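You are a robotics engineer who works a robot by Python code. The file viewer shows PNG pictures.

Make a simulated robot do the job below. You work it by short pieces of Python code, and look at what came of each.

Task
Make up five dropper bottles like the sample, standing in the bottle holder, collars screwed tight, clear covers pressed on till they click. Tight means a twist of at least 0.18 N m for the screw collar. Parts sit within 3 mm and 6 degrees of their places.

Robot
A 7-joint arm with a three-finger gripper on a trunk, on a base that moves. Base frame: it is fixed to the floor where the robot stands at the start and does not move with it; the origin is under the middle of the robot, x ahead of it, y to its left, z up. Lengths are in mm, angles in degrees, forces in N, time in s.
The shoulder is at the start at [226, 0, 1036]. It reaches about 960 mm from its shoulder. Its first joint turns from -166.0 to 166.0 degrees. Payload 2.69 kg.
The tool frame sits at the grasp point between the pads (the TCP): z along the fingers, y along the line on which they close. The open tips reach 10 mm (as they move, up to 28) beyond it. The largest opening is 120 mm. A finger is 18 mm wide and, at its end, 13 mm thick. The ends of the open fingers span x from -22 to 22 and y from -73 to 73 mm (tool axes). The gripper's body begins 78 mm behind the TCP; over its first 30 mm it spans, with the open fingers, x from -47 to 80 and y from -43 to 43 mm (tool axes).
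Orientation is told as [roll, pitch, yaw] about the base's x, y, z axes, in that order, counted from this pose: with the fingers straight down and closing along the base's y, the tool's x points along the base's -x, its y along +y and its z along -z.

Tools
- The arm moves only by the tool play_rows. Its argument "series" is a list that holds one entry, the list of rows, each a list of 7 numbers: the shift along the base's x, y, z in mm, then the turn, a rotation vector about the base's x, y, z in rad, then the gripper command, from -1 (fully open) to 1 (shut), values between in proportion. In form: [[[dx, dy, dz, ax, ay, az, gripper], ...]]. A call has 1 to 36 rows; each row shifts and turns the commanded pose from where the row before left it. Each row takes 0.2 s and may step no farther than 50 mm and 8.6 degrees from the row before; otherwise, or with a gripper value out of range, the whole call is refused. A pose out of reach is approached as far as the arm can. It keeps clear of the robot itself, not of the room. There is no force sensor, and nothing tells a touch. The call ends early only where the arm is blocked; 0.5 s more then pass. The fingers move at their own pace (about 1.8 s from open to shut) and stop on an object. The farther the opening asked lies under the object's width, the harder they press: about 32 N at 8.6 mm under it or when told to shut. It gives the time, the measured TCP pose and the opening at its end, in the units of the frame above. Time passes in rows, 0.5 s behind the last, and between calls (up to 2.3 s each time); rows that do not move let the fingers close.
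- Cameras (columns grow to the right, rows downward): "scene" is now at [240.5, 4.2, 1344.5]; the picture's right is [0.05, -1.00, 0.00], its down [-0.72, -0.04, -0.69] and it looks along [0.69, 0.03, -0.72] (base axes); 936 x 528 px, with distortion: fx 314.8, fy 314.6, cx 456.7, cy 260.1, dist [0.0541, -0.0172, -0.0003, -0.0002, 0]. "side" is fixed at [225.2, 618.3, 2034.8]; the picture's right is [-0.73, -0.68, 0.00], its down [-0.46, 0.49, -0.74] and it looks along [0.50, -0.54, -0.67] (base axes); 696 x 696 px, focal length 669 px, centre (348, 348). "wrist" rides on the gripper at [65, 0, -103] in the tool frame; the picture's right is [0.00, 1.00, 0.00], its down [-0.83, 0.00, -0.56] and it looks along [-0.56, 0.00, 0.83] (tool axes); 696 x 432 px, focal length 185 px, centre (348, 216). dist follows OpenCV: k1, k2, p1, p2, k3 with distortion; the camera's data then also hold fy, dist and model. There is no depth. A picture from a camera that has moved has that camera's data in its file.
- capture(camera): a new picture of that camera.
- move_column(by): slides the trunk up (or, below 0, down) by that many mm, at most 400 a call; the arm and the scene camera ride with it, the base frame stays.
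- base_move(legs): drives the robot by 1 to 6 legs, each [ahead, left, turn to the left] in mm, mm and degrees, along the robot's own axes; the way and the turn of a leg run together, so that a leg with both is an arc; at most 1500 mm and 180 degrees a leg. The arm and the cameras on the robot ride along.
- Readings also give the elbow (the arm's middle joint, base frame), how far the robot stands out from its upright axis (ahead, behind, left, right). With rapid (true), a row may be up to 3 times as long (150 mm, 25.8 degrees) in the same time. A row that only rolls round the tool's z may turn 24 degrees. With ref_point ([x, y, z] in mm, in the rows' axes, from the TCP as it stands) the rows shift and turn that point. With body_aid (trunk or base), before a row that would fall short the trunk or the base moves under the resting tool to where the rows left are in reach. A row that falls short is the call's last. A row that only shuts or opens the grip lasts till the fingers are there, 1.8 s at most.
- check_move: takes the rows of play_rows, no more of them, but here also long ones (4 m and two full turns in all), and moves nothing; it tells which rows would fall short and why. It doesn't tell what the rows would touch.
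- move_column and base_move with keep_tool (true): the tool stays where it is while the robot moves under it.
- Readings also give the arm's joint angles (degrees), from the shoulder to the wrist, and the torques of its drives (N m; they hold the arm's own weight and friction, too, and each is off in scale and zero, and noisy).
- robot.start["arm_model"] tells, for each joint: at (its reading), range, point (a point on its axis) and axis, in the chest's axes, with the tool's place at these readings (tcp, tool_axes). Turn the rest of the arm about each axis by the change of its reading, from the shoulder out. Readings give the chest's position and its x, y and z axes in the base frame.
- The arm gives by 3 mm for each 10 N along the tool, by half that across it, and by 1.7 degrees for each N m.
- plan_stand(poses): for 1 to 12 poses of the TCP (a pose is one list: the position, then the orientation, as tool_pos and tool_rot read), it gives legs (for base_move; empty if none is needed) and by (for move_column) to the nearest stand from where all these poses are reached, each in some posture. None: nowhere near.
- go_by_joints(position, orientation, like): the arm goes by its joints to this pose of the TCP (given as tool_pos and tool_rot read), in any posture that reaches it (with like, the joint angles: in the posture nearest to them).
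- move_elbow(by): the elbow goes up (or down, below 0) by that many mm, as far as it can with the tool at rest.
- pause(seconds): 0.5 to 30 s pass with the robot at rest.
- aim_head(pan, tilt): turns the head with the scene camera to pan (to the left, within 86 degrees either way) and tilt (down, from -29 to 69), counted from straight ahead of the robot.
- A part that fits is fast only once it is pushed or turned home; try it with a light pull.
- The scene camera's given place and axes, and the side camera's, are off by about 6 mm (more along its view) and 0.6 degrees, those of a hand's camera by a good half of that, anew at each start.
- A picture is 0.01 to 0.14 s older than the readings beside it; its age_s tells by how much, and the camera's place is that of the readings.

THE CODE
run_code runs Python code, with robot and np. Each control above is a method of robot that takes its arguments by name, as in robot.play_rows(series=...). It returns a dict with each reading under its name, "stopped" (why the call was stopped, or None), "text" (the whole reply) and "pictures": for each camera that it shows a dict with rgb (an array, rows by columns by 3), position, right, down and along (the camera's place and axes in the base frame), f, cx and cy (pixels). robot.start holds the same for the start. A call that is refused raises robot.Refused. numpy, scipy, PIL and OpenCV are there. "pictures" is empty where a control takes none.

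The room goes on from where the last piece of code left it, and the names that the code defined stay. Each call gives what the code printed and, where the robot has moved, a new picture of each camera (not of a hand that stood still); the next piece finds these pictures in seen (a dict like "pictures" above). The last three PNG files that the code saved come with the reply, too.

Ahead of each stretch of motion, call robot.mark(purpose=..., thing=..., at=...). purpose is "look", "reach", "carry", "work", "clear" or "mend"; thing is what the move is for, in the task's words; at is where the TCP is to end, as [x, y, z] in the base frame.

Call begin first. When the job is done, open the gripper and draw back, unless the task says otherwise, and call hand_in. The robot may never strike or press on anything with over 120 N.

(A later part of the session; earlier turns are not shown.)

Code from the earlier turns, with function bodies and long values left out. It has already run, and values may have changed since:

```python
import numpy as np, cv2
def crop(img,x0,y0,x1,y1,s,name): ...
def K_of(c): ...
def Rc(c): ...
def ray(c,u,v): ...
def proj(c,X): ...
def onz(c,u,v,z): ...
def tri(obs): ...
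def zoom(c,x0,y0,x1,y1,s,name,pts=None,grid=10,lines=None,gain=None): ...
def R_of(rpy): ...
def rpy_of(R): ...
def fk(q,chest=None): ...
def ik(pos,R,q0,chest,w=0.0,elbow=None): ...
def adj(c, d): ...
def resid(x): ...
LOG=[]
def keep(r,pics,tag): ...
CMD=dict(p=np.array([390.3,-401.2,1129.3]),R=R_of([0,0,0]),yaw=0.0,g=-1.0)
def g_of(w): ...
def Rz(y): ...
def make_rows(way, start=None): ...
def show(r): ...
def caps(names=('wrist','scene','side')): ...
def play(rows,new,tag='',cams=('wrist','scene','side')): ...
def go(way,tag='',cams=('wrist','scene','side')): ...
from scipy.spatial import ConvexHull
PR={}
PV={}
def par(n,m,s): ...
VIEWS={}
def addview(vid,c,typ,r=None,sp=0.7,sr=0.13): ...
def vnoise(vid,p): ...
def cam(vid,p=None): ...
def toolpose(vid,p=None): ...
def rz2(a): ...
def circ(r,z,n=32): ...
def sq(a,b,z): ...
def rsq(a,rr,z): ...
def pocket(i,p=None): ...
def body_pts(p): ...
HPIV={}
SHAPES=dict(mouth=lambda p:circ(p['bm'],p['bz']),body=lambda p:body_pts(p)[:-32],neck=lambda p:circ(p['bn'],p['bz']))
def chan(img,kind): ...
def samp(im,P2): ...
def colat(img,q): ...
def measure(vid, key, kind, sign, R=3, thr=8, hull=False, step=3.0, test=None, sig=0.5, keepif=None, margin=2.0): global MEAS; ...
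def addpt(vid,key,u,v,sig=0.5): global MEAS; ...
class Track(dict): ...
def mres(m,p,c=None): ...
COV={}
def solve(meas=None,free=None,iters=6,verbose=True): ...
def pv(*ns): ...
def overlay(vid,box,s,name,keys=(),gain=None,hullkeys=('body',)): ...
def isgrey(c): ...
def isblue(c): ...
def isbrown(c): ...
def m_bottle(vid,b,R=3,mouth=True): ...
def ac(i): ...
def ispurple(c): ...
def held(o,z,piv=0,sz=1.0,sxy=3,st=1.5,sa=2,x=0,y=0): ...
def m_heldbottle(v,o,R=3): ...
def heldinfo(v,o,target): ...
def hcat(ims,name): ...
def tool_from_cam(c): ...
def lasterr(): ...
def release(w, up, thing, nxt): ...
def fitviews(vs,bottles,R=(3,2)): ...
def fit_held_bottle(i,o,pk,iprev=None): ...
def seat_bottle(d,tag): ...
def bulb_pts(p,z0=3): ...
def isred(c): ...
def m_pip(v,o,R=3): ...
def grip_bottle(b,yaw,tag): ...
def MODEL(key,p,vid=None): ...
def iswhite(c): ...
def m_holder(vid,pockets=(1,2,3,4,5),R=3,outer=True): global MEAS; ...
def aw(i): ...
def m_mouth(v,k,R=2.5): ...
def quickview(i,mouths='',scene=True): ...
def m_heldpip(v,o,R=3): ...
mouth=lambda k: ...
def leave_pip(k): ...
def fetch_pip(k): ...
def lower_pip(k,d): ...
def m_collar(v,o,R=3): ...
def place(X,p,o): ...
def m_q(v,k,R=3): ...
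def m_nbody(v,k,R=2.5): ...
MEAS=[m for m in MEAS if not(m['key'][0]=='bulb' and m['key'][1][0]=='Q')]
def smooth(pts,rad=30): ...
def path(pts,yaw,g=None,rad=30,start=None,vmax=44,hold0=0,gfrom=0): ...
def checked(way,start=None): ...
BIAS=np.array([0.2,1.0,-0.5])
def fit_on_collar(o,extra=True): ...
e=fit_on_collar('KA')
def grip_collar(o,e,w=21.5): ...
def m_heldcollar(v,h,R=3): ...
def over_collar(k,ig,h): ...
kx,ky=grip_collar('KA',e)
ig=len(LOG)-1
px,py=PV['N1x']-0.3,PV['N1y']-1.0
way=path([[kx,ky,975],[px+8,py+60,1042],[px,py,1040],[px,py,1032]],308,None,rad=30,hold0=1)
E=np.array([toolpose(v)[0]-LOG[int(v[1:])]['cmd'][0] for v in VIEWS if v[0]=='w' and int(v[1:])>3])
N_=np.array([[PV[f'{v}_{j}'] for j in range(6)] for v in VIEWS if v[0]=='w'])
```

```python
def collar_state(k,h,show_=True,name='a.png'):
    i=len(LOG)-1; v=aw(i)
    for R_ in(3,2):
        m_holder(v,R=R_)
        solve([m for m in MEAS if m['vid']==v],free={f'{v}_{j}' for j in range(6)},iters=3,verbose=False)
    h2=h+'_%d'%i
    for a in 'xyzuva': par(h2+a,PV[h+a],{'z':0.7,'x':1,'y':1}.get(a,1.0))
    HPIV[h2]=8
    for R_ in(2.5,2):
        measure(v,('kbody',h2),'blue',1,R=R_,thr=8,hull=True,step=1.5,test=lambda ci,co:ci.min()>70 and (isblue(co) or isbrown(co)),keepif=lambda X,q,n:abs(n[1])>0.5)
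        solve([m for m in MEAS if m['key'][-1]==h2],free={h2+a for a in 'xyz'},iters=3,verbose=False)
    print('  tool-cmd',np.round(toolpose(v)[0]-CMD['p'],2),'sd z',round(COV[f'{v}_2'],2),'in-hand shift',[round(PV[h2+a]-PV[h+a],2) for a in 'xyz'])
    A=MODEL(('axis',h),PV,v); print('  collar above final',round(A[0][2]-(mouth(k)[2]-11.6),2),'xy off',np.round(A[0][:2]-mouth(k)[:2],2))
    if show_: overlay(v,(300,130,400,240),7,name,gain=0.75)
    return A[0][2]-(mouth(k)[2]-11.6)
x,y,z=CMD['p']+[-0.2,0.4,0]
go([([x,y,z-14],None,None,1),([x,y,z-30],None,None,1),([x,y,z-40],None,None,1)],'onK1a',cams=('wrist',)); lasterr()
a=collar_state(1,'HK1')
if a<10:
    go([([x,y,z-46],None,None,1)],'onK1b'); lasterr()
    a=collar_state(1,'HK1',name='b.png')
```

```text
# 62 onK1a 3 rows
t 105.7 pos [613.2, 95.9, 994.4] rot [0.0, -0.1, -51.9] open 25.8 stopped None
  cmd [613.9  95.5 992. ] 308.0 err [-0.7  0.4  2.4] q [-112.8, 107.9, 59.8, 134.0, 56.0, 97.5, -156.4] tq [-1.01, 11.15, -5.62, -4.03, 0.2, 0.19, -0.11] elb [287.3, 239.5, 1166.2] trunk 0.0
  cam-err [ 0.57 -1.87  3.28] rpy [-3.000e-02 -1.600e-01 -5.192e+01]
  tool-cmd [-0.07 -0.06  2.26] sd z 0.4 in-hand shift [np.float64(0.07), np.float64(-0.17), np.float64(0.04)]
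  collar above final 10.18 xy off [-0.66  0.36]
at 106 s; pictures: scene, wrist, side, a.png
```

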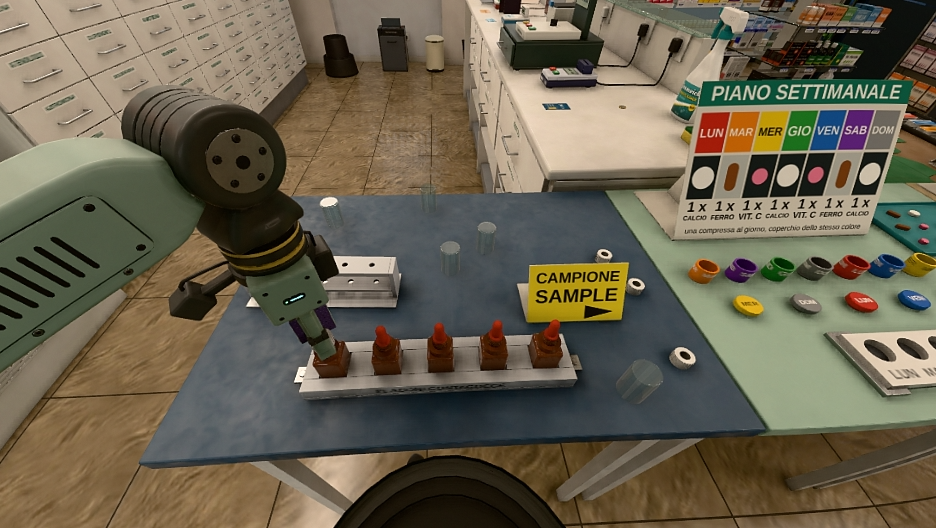

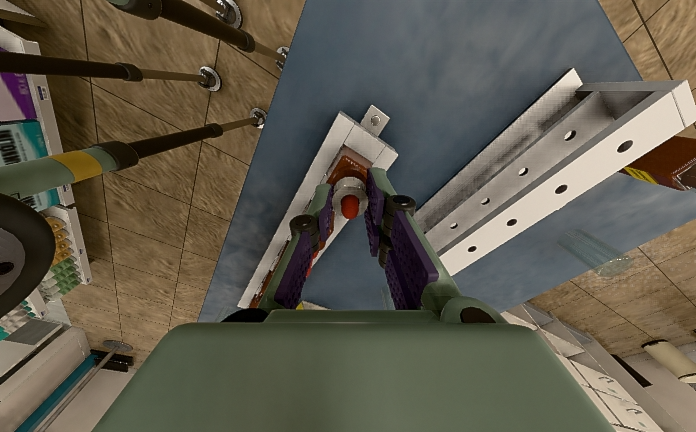

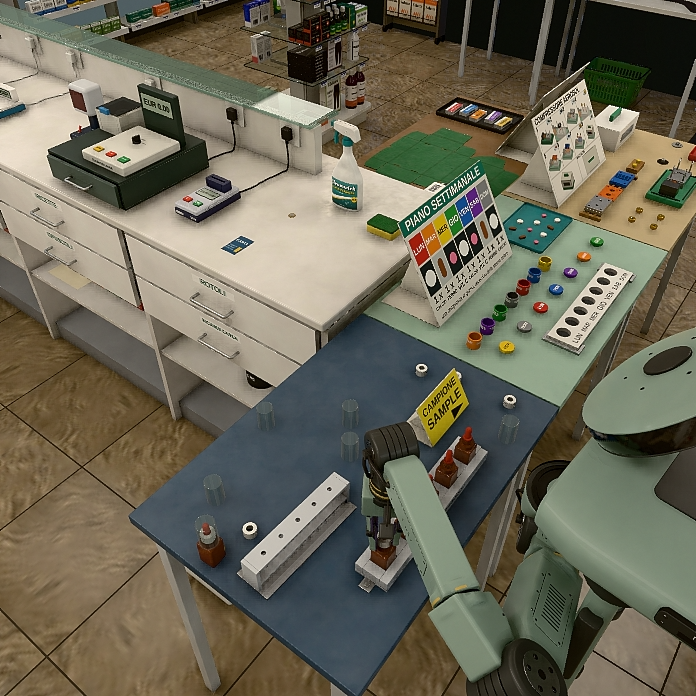

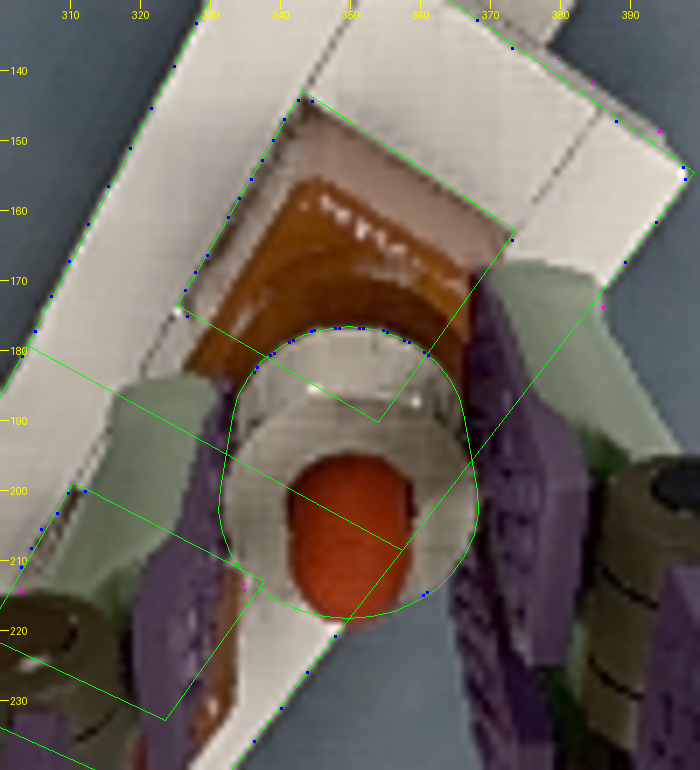

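```python
LOG[62]['pics'].update(scene=seen['scene'],side=seen['side']); ac(62)
par('kb',10,2); SHAPES['kbore']=lambda p:circ(p['kb'],0)
for R_ in(2.5,1.6):
    measure('w59',('kbore','KA'),'red',-1,R=R_,thr=6,step=1,keepif=lambda X,q,n:n[1]>0.8)
    measure('w61',('kbore','HK1'),'red',1,R=R_,thr=6,step=1,keepif=lambda X,q,n:n[1]>0.8)
    for v,o in(('w5','HB3a'),('w17','HB1'),('w10','B2'),('w16','B1'),('w22','B4'),('w28','B5'),('w4','B3')):
        measure(v,('neck',o),'rb',1,R=R_,thr=6,step=1.5,keepif=lambda X,q,n:n[1]>0.75,test=lambda ci,co:isblue(co))
    ms=[m for m in MEAS if m['key'][0] in('kbore','neck')]
    solve(ms,free={'kb','bn'},iters=3)
pv('kb','bn'); print([(m['vid'],np.round(np.median(mres(m,PV)),2)) for m in ms])
m_holder('c62',R=2); solve([m for m in MEAS if m['vid']=='c62'],free={f'c62_{j}' for j in range(6)},iters=3)
c=cam('c62'); q=proj(c,mouth(1))[0]
def hullpts(c,X): U=proj(c,X); h=ConvexHull(U).vertices; return U[np.r_[h,h[0]]]
hcat([overlay('w62',(320,145,380,225),11,None,gain=0.75,keys=[('bulb','Q1'),('body','N1'),('neck','N1'),('kbore','HK1')]),zoom(c,q[0]-25,q[1]-30,q[0]+35,q[1]+45,11,None,lines=[hullpts(c,MODEL(('kbody','HK1'),PV,'w62')),hullpts(c,MODEL(('body','N1'),PV))],gain=0.75)],'a.png')
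zoom(cam('w7'),325,195,375,250,14,'b.png',gain=0.75);
```

```text
n 78 median 0.093 >1px 3 step 0.013
n 91 median 0.1 >1px 2 step 0.013
kb=10.25(0.11)  bn=9.60(0.05)
[('w59', np.float64(0.07)), ('w61', np.float64(-0.08)), ('w5', np.float64(-0.0)), ('w17', np.float64(0.06)), ('w10', np.float64(-0.14)), ('w16', np.float64(-0.13)), ('w22', np.float64(0.15)), ('w28', np.float64(-0.07)), ('w4', np.float64(0.04))]
n 81 median 0.137 >1px 2 step 0.093
at 106 s; pictures: a.png, b.png
```

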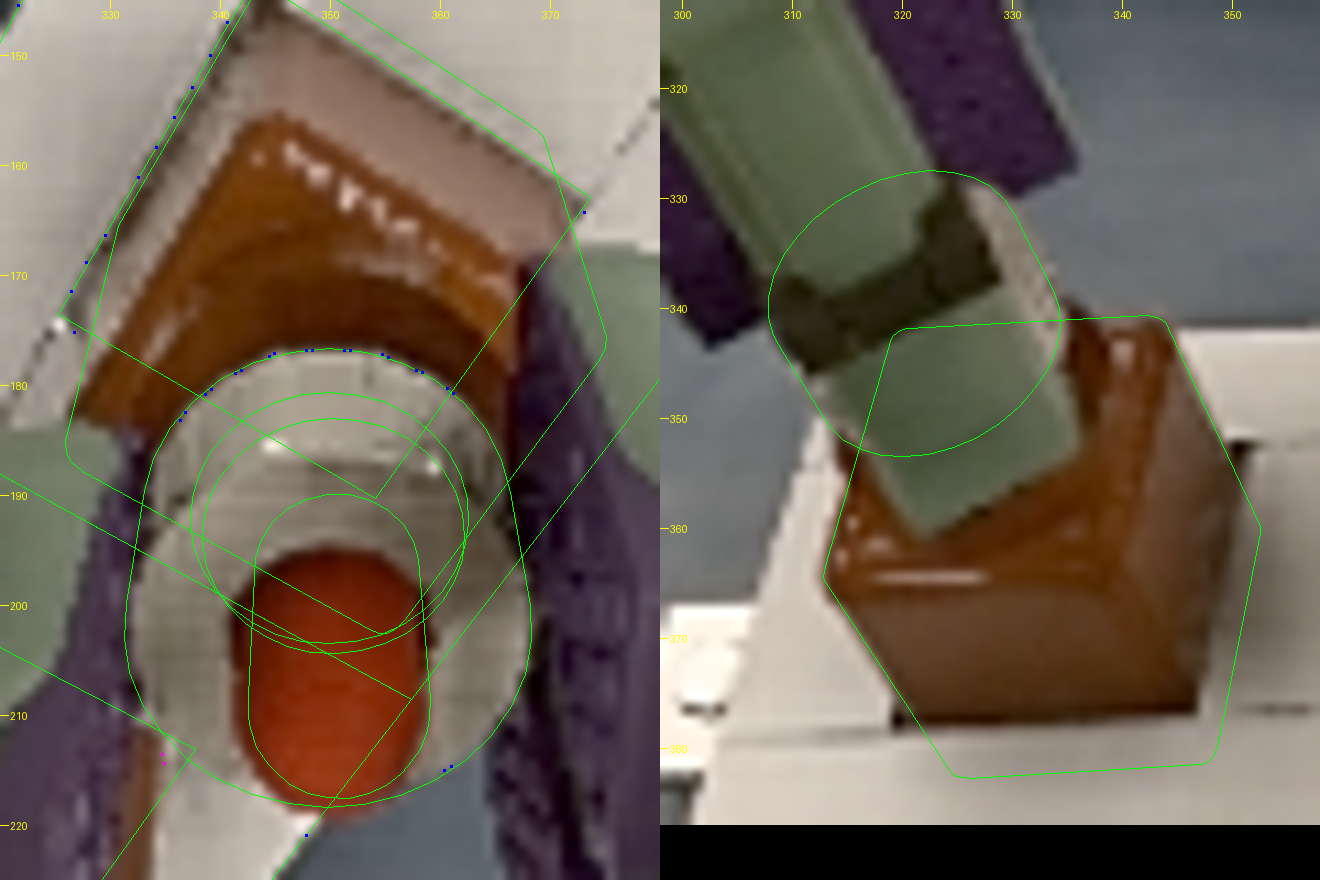

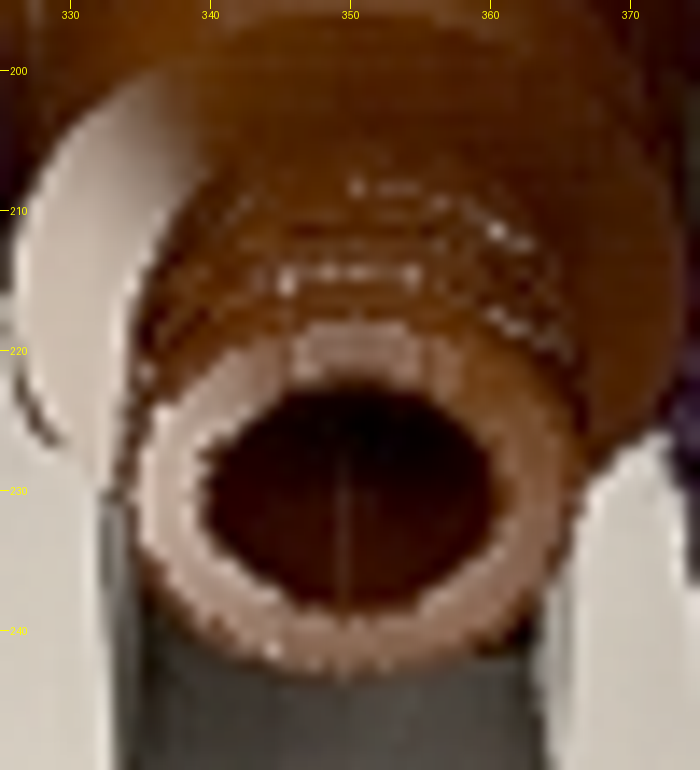

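```python
robot.mark(purpose="work",thing="screw collar",at=[x,y,984])
go([(CMD['p'],308-94,None,4)],'turnK1a'); lasterr()
a=collar_state(1,'HK1')
```

```text
# 63 turnK1a 4 rows
t 107.0 pos [613.1, 95.6, 994.1] rot [0.1, 0.1, -145.8] open 25.8 stopped None
  cmd [613.9  95.5 992. ] 214 err [-0.8  0.1  2.1] q [-110.5, 104.0, 58.5, 134.0, 57.6, 101.1, -64.9] tq [0.33, 11.14, -5.37, -3.94, 0.04, 0.16, -0.06] elb [300.1, 251.6, 1140.5] trunk 0.0
  cam-err [-1.58  0.66  2.34] rpy [ 1.1000e-01  6.0000e-02 -1.4574e+02]
  tool-cmd [-2.61  0.48  2.14] sd z 0.38 in-hand shift [np.float64(0.12), np.float64(-0.02), np.float64(-0.3)]
  collar above final 10.06 xy off [-2.31  0.27]
at 107 s; pictures: scene, wrist, side, a.png
```

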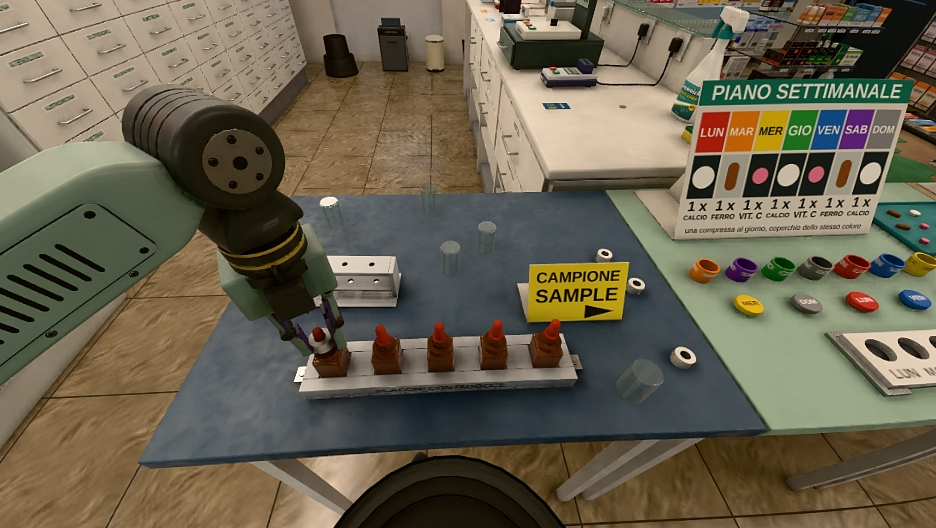

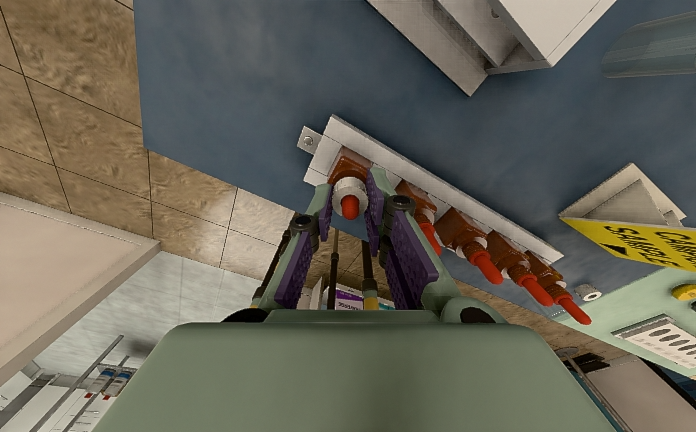

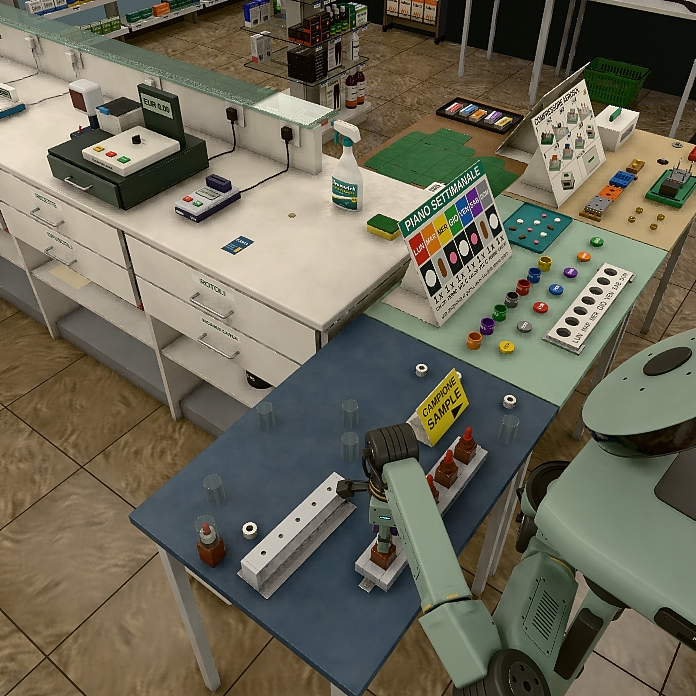

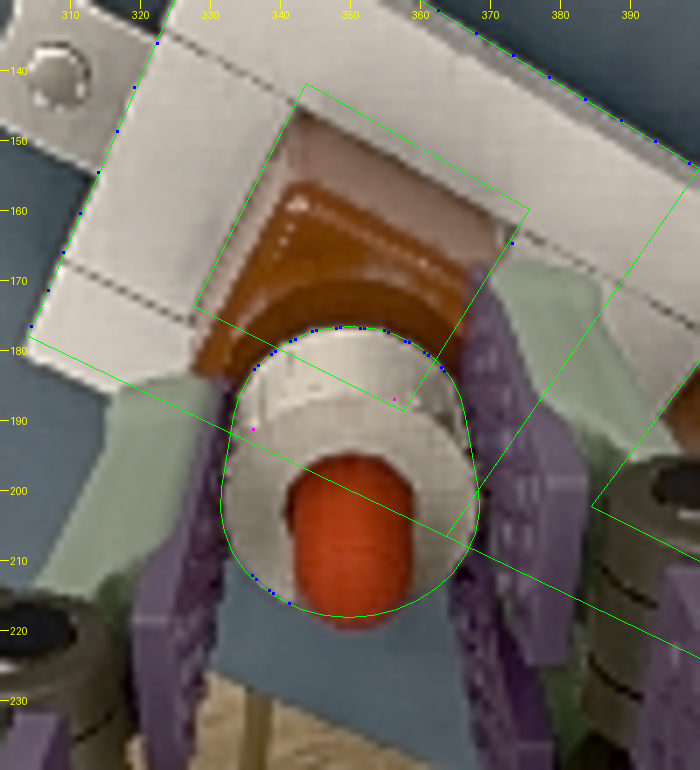

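```python
def protrusion(v,h):
    b=h+'b'+v
    for a in 'xyuva': par(b+a,PV[h+a],0.01)
    par(b+'z',PV[h+'z']+3,10); HPIV[b]=0
    for R_ in(6,3,2):
        n=measure(v,('bulb',b),'rg',1,R=R_,thr=8,hull=True,step=1,test=lambda ci,co:isred(ci),keepif=lambda X,q,n:n[1]>0.55)
        if n==0: return None
        solve([m for m in MEAS if m['key'][-1]==b],free={b+'z'},iters=4,verbose=False)
    m=[m for m in MEAS if m['key'][-1]==b][0]
    dz=PV[b+'z']-PV[h+'z']; print('  ',v,'collar bottom below mouth',round(dz,2),'-> above final',round(11.7-dz,2),'n',n,'res',np.round(np.abs(mres(m,PV)).mean(),2)); return 11.7-dz
protrusion('w62','HK1');protrusion('w63','HK1')
c=cam('c62'); ac(63); c2=cam('c63')
hcat([overlay('w63',(325,170,375,225),12,None,gain=0.75,keys=[('khole','HK1')]),zoom(c2,300,315,360,385,11,None,gain=0.75)],'a.png')
```

```text
w62 collar bottom below mouth 3.75 -> above final 7.95 n 10 res 0.21
   w63 collar bottom below mouth 4.55 -> above final 7.15 n 10 res 0.21
at 107 s; pictures: a.png
```

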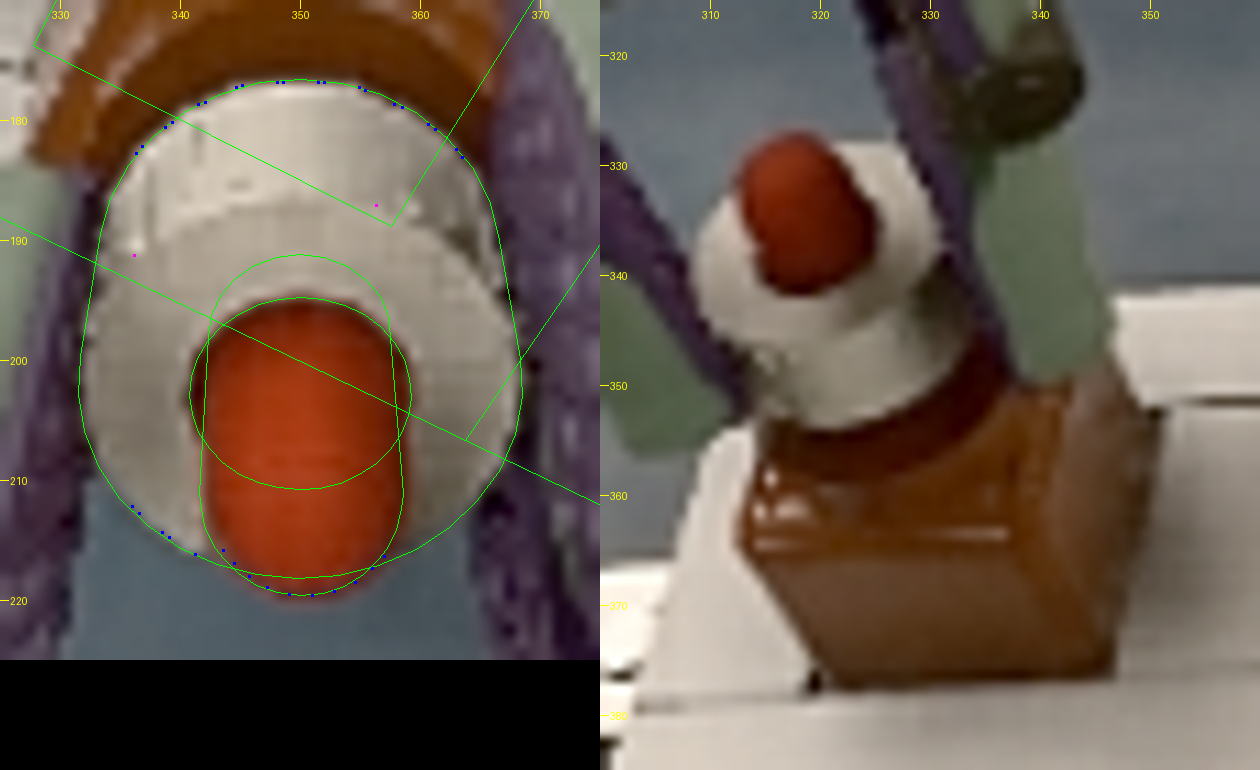

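```python
def refit_view(v,Rs=(2,),thr=None):
    for j in range(6): PV[f'{v}_{j}']=0
    for R_ in Rs:
        m_holder(v,R=R_)
        for k in range(1,6): m_nbody(v,k,R_)
        solve([m for m in MEAS if m['vid']==v],free={f'{v}_{j}' for j in range(6)},iters=4,verbose=False)
refit_view('w63',(1.6,1.6)); refit_view('c63',(2,1.6)); pv(*[f'w63_{j}' for j in range(6)])
def m_q(v,k,R=2,o=None):
    o=o or f'Q{k}'; z0=MODEL(('axis',o),PV,v)[0][2]
    return measure(v,('bulb',o),'rg',1,R=R,thr=8,hull=True,step=1.5,test=lambda ci,co:isred(ci) and not isbrown(co),keepif=lambda X,q,n:X[2]>z0+14)
for R_ in(3,2):
    for v,s_ in {'w63':'2345','c63':'2345','c58':'2345','s0':''}.items():
        for k in s_: m_q(v,k,R_)
    solve([m for m in MEAS if m['key'][0]=='bulb' and m['key'][1][0]=='Q'],free={f'Q{k}{a}' for k in range(1,6) for a in 'xyz'},iters=3)
for k in range(2,6): print(k,[round(PV[f'Q{k}{a}']-PV.get(f'N{k}{a}',0),2) for a in 'xyz'],round(COV[f'Q{k}z'],2))
par('SPx',PV['SKx'],0.3);par('SPy',PV['SKy'],0.3);par('SPz',81.5,5)
for R_ in(3,2):
    for v in('w56','w18','w58','w51','s0','c0','w61'):
        measure(v,('bulb','SP'),'rg',1,R=R_,thr=6,hull=True,step=1.5,test=lambda ci,co:ci[0]>ci[1]+20,keepif=lambda X,q,n:X[2]>PV['zt']+95)
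        measure(v,('kbody','SK'),'lum',1,R=2,thr=8,hull=True,step=1.5,test=lambda ci,co:ci.min()>co.max()+10 or (ci[1]>co[1]+25))
    solve([m for m in MEAS if m['key'][-1] in('SK','SP')],free={'SPx','SPy','SPz','SKx','SKy','SKz'},iters=3)
pv('SPx','SPy','SPz','SKx','SKy','SKz','bz')
def static_collar(k,vs,z0,name=None):
    o=f'T{k}'; par(o+'x',PV[f'N{k}x'],0.6);par(o+'y',PV[f'N{k}y'],0.6);par(o+'z',PV['nz']+z0,5)
    global MEAS
    MEAS=[m for m in MEAS if m['key'][-1]!=o]
    for R_ in(3,2):
        for v in vs: measure(v,('kbody',o),'blue',1,R=R_,thr=8,hull=True,step=1.5,test=lambda ci,co:ci.min()>60 and (isblue(co) or isbrown(co)))
        solve([m for m in MEAS if m['key'][-1]==o],free={o+a for a in 'xyz'},iters=3,verbose=False)
    print(o,'above base',round(PV[o+'z']-PV['nz'],2),'sd',round(COV[o+'z'],2),'xy off',round(PV[o+'x']-PV[f'N{k}x'],2),round(PV[o+'y']-PV[f'N{k}y'],2))
static_collar(1,['c63','w63'],78)
hcat([overlay('w63',(320,135,520,300),5,None,gain=0.75),overlay('c63',(300,315,360,385),8,None,gain=0.75)],'a.png')
```

```text
w63_0=-0.96(0.16)  w63_1=-0.16(0.18)  w63_2=0.14(0.38)  w63_3=0.01(0.06)  w63_4=0.02(0.07)  w63_5=0.05(0.04)
n 231 median 0.627 >1px 41 step 0.165
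n 234 median 0.626 >1px 26 step 0.108
2 [np.float64(-1.75), np.float64(-0.74), np.float64(1.77)] 0.22
3 [np.float64(-2.11), np.float64(0.16), np.float64(2.15)] 0.21
4 [np.float64(-1.34), np.float64(0.44), np.float64(2.21)] 0.19
5 [np.float64(-2.26), np.float64(1.83), np.float64(2.27)] 0.28
n 328 median 0.194 >1px 20 step 0.107
n 331 median 0.194 >1px 21 step 0.119
SPx=858.91(0.16)  SPy=302.69(0.17)  SPz=82.16(0.17)  SKx=858.79(0.17)  SKy=302.60(0.15)  SKz=69.52(0.15)  bz=81.51(0.12)
T1 above base 80.08 sd 0.28 xy off -2.18 0.06
at 107 s; pictures: a.png
```

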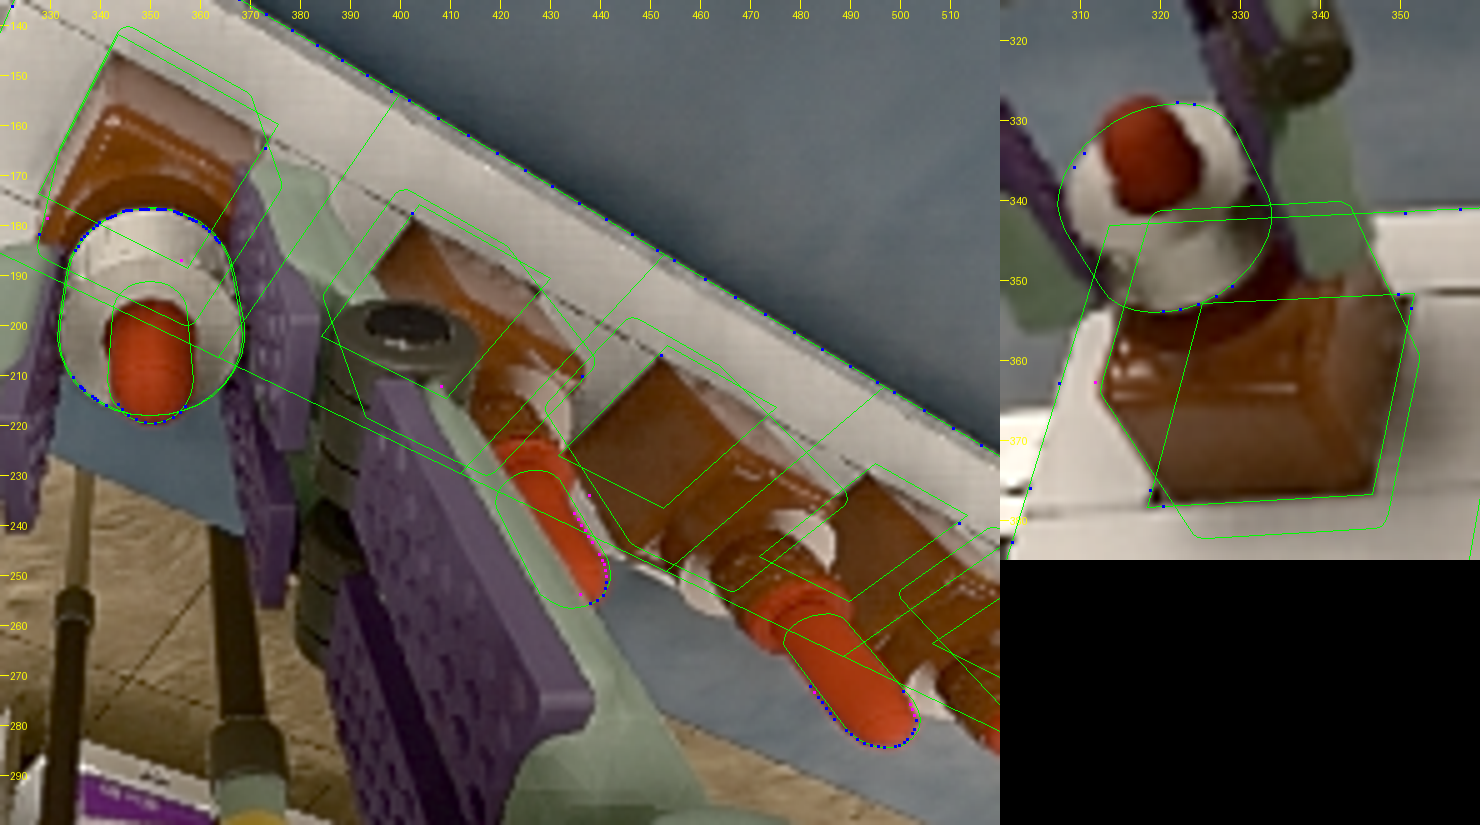

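```python
_M2=MODEL
def MODEL(key,p,vid=None):
    if key[0]=='hbot':
        X=_M2(('hseg',key[1]),p,vid); X[:,2]=p['zt']; return X
    return _M2(key,p,vid)
def m_holder(vid,pockets=(1,2,3,4,5),R=3,outer=True):
    global MEAS
    n=0; MEAS=[m for m in MEAS if not(m['vid']==vid and m['key'][0] in('hold','hseg','hbot','pocket'))]
    Rh=rz2(PV['hyaw']); cp=Rh.T@(cam(vid)['position']-pocket(3)); c=cam(vid)
    for i in pockets: n+=measure(vid,('pocket',i),'lum',-1,R=R,thr=12,test=lambda ci,co:iswhite(co) and isgrey(ci))
    def side(X):
        l=Rh.T@(X-pocket(3))
        if abs(abs(l[0])-PV['hW'])<0.01: return 'vis' if cp[0]*np.sign(l[0])>PV['hW'] else 'hid'
        if abs(abs(l[1])-PV['hL'])<0.01: return 'vis' if cp[1]*np.sign(l[1])>PV['hL'] else 'hid'
    def kf(X,q,n_):
        s=side(X)
        if s=='hid': return True
        if s=='vis': return abs((proj(c,X-[0,0,PV['hz']])[0]-q)@n_)>R+3.5
        return False
    for i in range(1,6):
        n+=measure(vid,('hseg',i),'red',1,R=R,thr=12,step=6,test=lambda ci,co:iswhite(ci) and (isgrey(co) or isblue(co)),keepif=kf)
    return n
MEAS=[m for m in MEAS if not(m['key'][0]=='body' and m['key'][1][0]=='N') and m['key'][-1]!='T1' and not(m['key'][0]=='bulb' and m['key'][1][0]=='Q')]
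PR['tip32']=(27.7,0.3)
for v in VIEWS:
    if any(m['vid']==v and m['key'][0] in('hseg','pocket','hold') for m in MEAS): m_holder(v,R=2.5 if v!='w63' else 3.5)
for v,s_ in {'w61':'B','w62':'B','w63':'E','w59':'E'}.items():
    for k in s_: m_collar(v,'K'+k,3)
solve(iters=4)
for v in('w59','w61','w62','w63','c63'): print(v,m_holder(v,R=2))
solve(iters=4)
pv('zt','nz','bz','bh','hz','pd','fz','kh','kr','tip32','ba','hx','hy'); pv(*[f'W{i}' for i in range(6)]); pv(*['HK1'+a for a in 'xyzuv'])
for v in('w59','w60','w61','w62','w63'): pv(*[f'{v}_{j}' for j in range(3)]); print('   tool-cmd',np.round(toolpose(v)[0]-LOG[int(v[1:])]['cmd'][0],2))
for v in('w61','w62','w63'): heldinfo(v,'HK1',mouth(1))
overlay('w63',(280,100,520,300),5,'a.png',gain=0.75,keys=[('hbot',i) for i in range(1,4)]+[('pocket',i) for i in(1,2,3)]+[('body','N3'),('bulb','Q3')]);
```

```text
n 11798 median 0.12 >1px 230 step 0.176
w59 46
w61 26
w62 40
w63 28
c63 82
n 11835 median 0.12 >1px 225 step 0.113
zt=878.12(0.37)  nz=4.87(0.17)  bz=81.55(0.12)  bh=57.81(0.34)  hz=26.01(0.14)  pd=21.94(1.01)  fz=70.28(0.15)  kh=17.09(0.12)  kr=13.59(0.05)  tip32=27.87(0.28)  ba=17.18(0.04)  hx=629.81(0.12)  hy=-54.26(0.16)
W0=-1.13(0.11)  W1=-2.41(0.20)  W2=-2.67(0.34)  W3=0.12(0.02)  W4=0.15(0.02)  W5=0.10(0.03)
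HK1x=-0.77(0.32)  HK1y=0.29(0.13)  HK1z=-31.48(0.53)  HK1u=-0.11(0.67)  HK1v=0.06(0.59)
w59_0=0.73(0.27)  w59_1=0.50(0.29)  w59_2=0.34(0.37)
   tool-cmd [-0.88  0.77  0.2 ]
w60_0=0.00(0.70)  w60_1=-0.00(0.70)  w60_2=0.00(0.70)
   tool-cmd [-0.16  0.12 -0.61]
w61_0=-0.64(0.26)  w61_1=0.45(0.36)  w61_2=0.62(0.35)
   tool-cmd [ 0.42 -0.37  1.41]
w62_0=-0.57(0.24)  w62_1=1.58(0.39)  w62_2=-1.00(0.35)
   tool-cmd [-0.01 -0.29  2.28]
w63_0=1.39(0.32)  w63_1=-0.23(0.28)  w63_2=-0.78(0.38)
   tool-cmd [-0.19  0.43  1.55]
base [ 614.33   95.48 1001.92] tilt dx,dy deg [0.08 0.17] yaw -51.7 target-base [  0.1    0.13 -37.38]
base [613.71  95.97 962.8 ] tilt dx,dy deg [0.07 0.15] yaw -51.87 target-base [ 0.72 -0.37  1.75]
base [614.63  96.12 962.07] tilt dx,dy deg [-0.12 -0.01] yaw -145.69 target-base [-0.2  -0.51  2.47]
at 107 s; pictures: a.png
```

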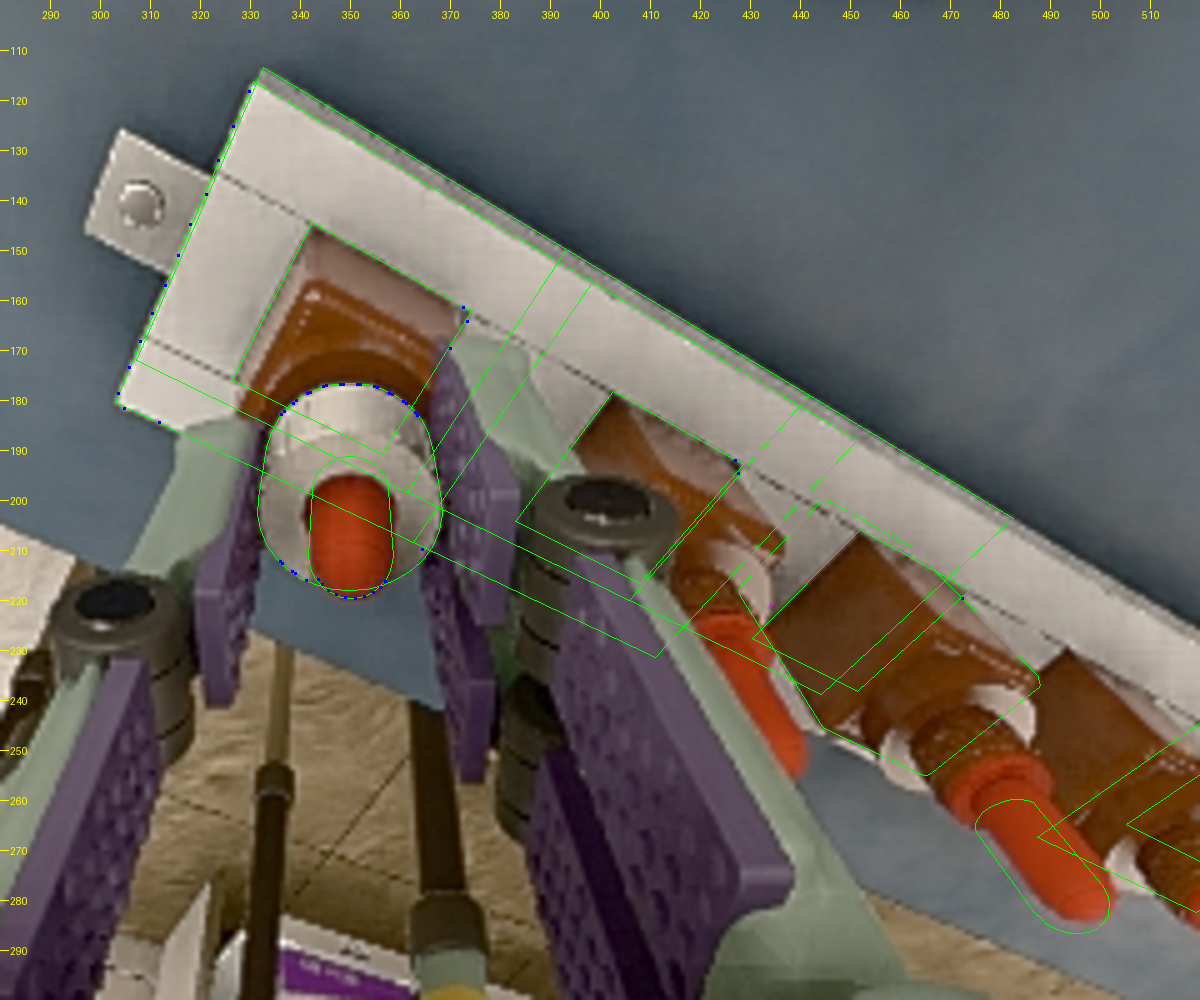

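```python
def turn(deg,dz,tag,step=23.0,cams=('wrist','scene'),dxy=(0,0)):
    n=int(np.ceil(abs(deg)/step)); g=CMD['g']
    rows=[[dxy[0]/n,dxy[1]/n,dz/n,0,0,float(np.radians(-deg/n)),g] for _ in range(n)]
    r=robot.play_rows(series=[rows],rapid=True) if (dz or any(dxy)) else robot.play_rows(series=[rows])
    CMD['p']=CMD['p']+[dxy[0],dxy[1],dz]; CMD['yaw']-=deg; CMD['R']=Rz(CMD['yaw'])
    pics,_=caps(cams); i=keep(r,pics,tag); print('#',i,tag,n,'rows'); show(r); lasterr(); return r
def collar_state(k,h,name='a.png'):
    i=len(LOG)-1; v=aw(i); vs=[v]
    if 'scene' in LOG[i]['pics']: vs.append(ac(i))
    for R_ in(3,2):
        for u in vs: m_holder(u,R=R_)
        solve([m for m in MEAS if m['vid'] in vs],free={f'{u}_{j}' for j in range(6) for u in vs},iters=3,verbose=False)
    print('  tool-cmd',np.round(toolpose(v)[0]-CMD['p'],2),'sd z',round(COV.get(f'{v}_2',0),2))
    A=MODEL(('axis',h),PV,v); af=A[0][2]-(mouth(k)[2]-11.9); print('  collar above final',round(af,2),'xy off',np.round(A[0][:2]-mouth(k)[:2],2))
    pr=protrusion(v,h)
    ims=[overlay(v,(305,135,395,240),7,None,gain=0.75,keys=[('kbody',h)])]
    if len(vs)>1:
        c=cam(vs[1]); q=proj(c,mouth(k))[0]; ims.append(zoom(c,q[0]-35,q[1]-35,q[0]+40,q[1]+45,9,None,gain=0.75))
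    hcat(ims,name); return af,pr
r=turn(220,-1.8,'turnK1b')
collar_state(1,'HK1')
```

```text
# 64 turnK1b 10 rows
t 109.6 pos [613.5, 95.2, 991.0] rot [-0.4, -0.1, -5.7] open 25.8 stopped None
  cmd [613.9  95.5 990.2] -6 err [-0.4 -0.3  0.8] q [-108.2, 100.1, 57.7, 134.2, 59.1, 104.6, 152.9] tq [-1.49, 12.76, -5.21, -3.13, 0.67, 0.61, -0.18] elb [306.7, 256.1, 1119.6] trunk 0.0
  cam-err [ 1.44 -0.95  0.97] rpy [-0.32 -0.15 -5.74]
  tool-cmd [-0.07  0.26  1.28] sd z 0.32
  collar above final 7.35 xy off [-1.24  0.35]
   w64 collar bottom below mouth 6.94 -> above final 4.76 n 10 res 0.19
at 110 s; pictures: scene, wrist, side, a.png
```

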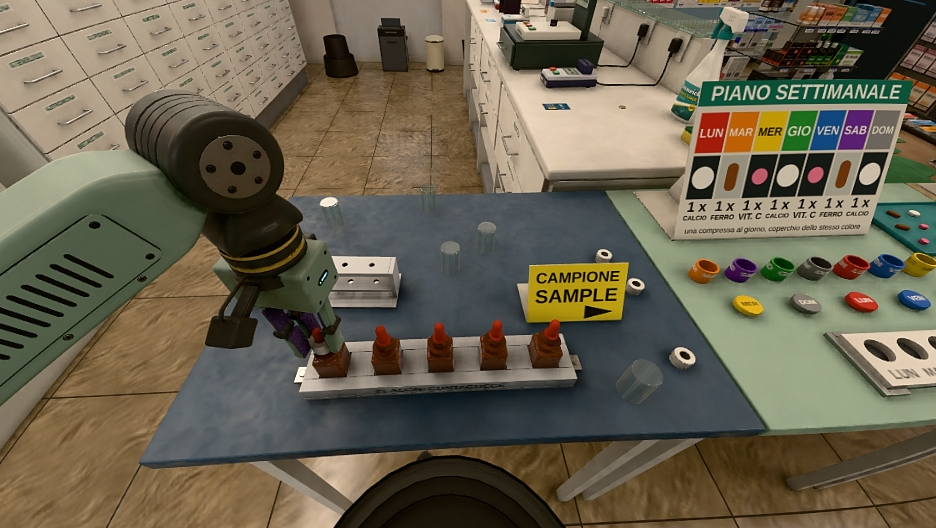

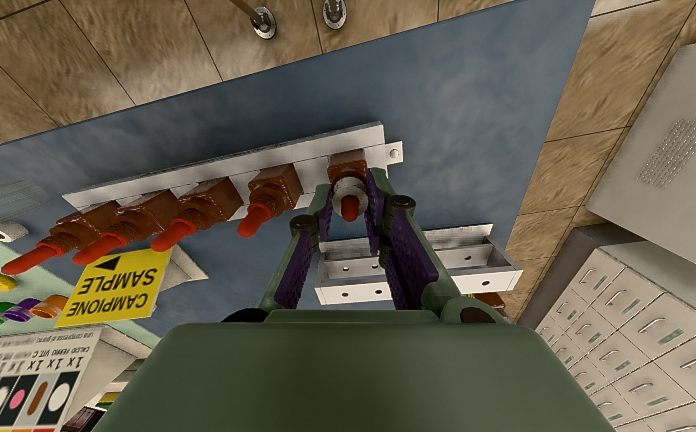

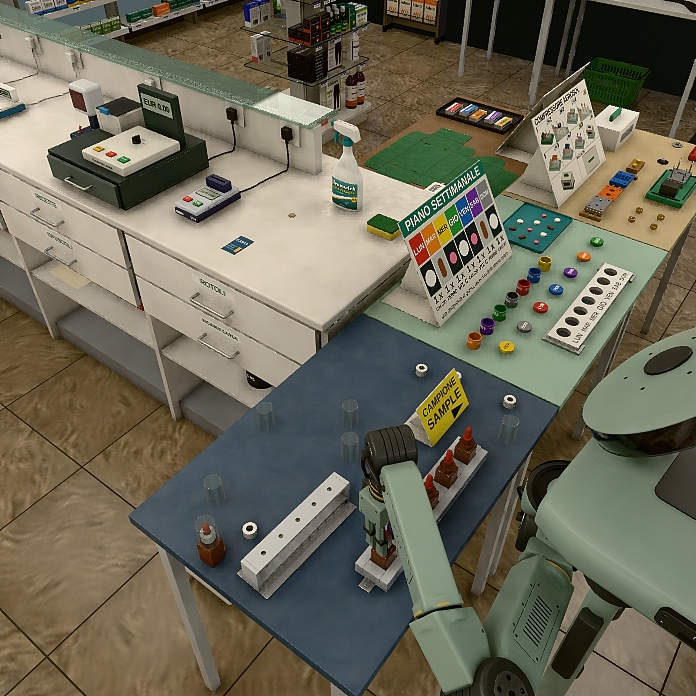

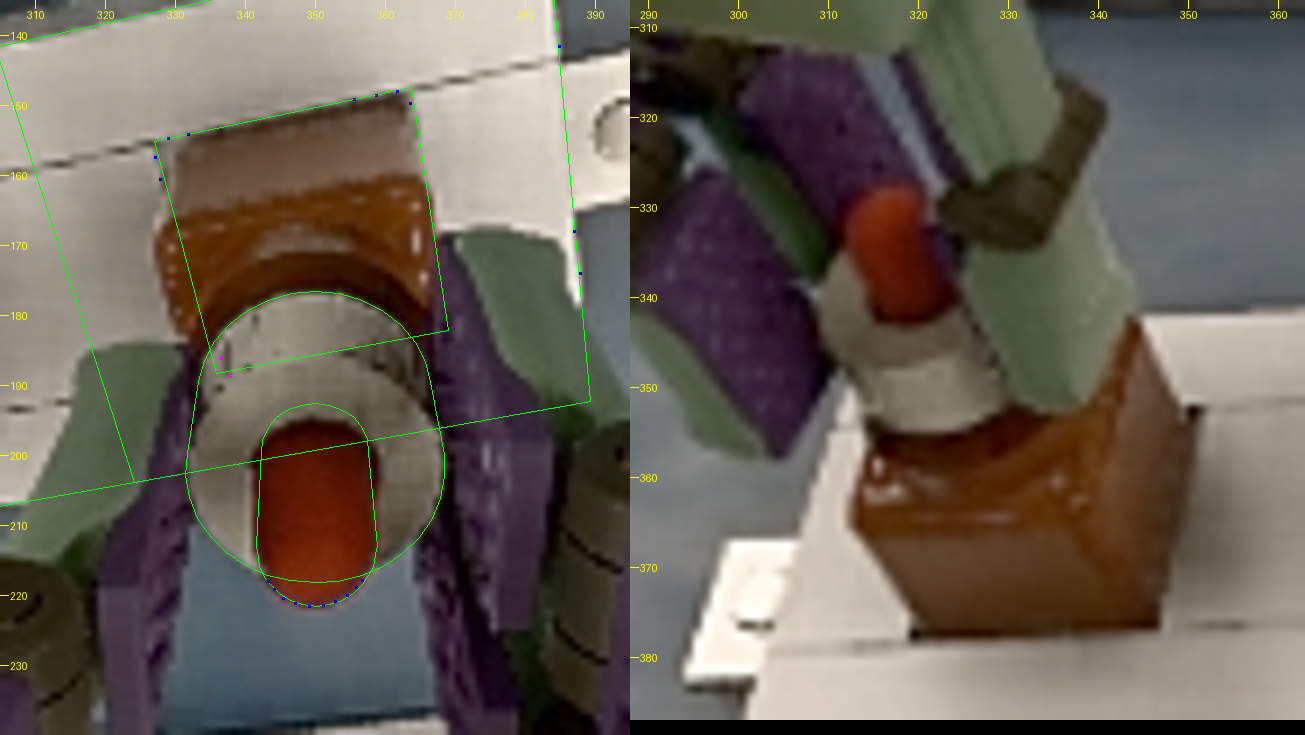

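```python
for k in range(2,6): PV[f'Q{k}x']=PV[f'N{k}x'];PV[f'Q{k}y']=PV[f'N{k}y'];PV[f'Q{k}z']=0
hcat([zoom(cam('w64'),140,155,310,260,8,None,gain=0.75)],'a.png')
overlay('w64',(140,155,310,260),8,'b.png',gain=0.75,keys=[(s_,f'Q{k}') for s_ in('bulb','flange') for k in(2,3)]+[('body','N2'),('body','N3'),('neck','N2')]);
```

```text
at 110 s; pictures: a.png, b.png
```

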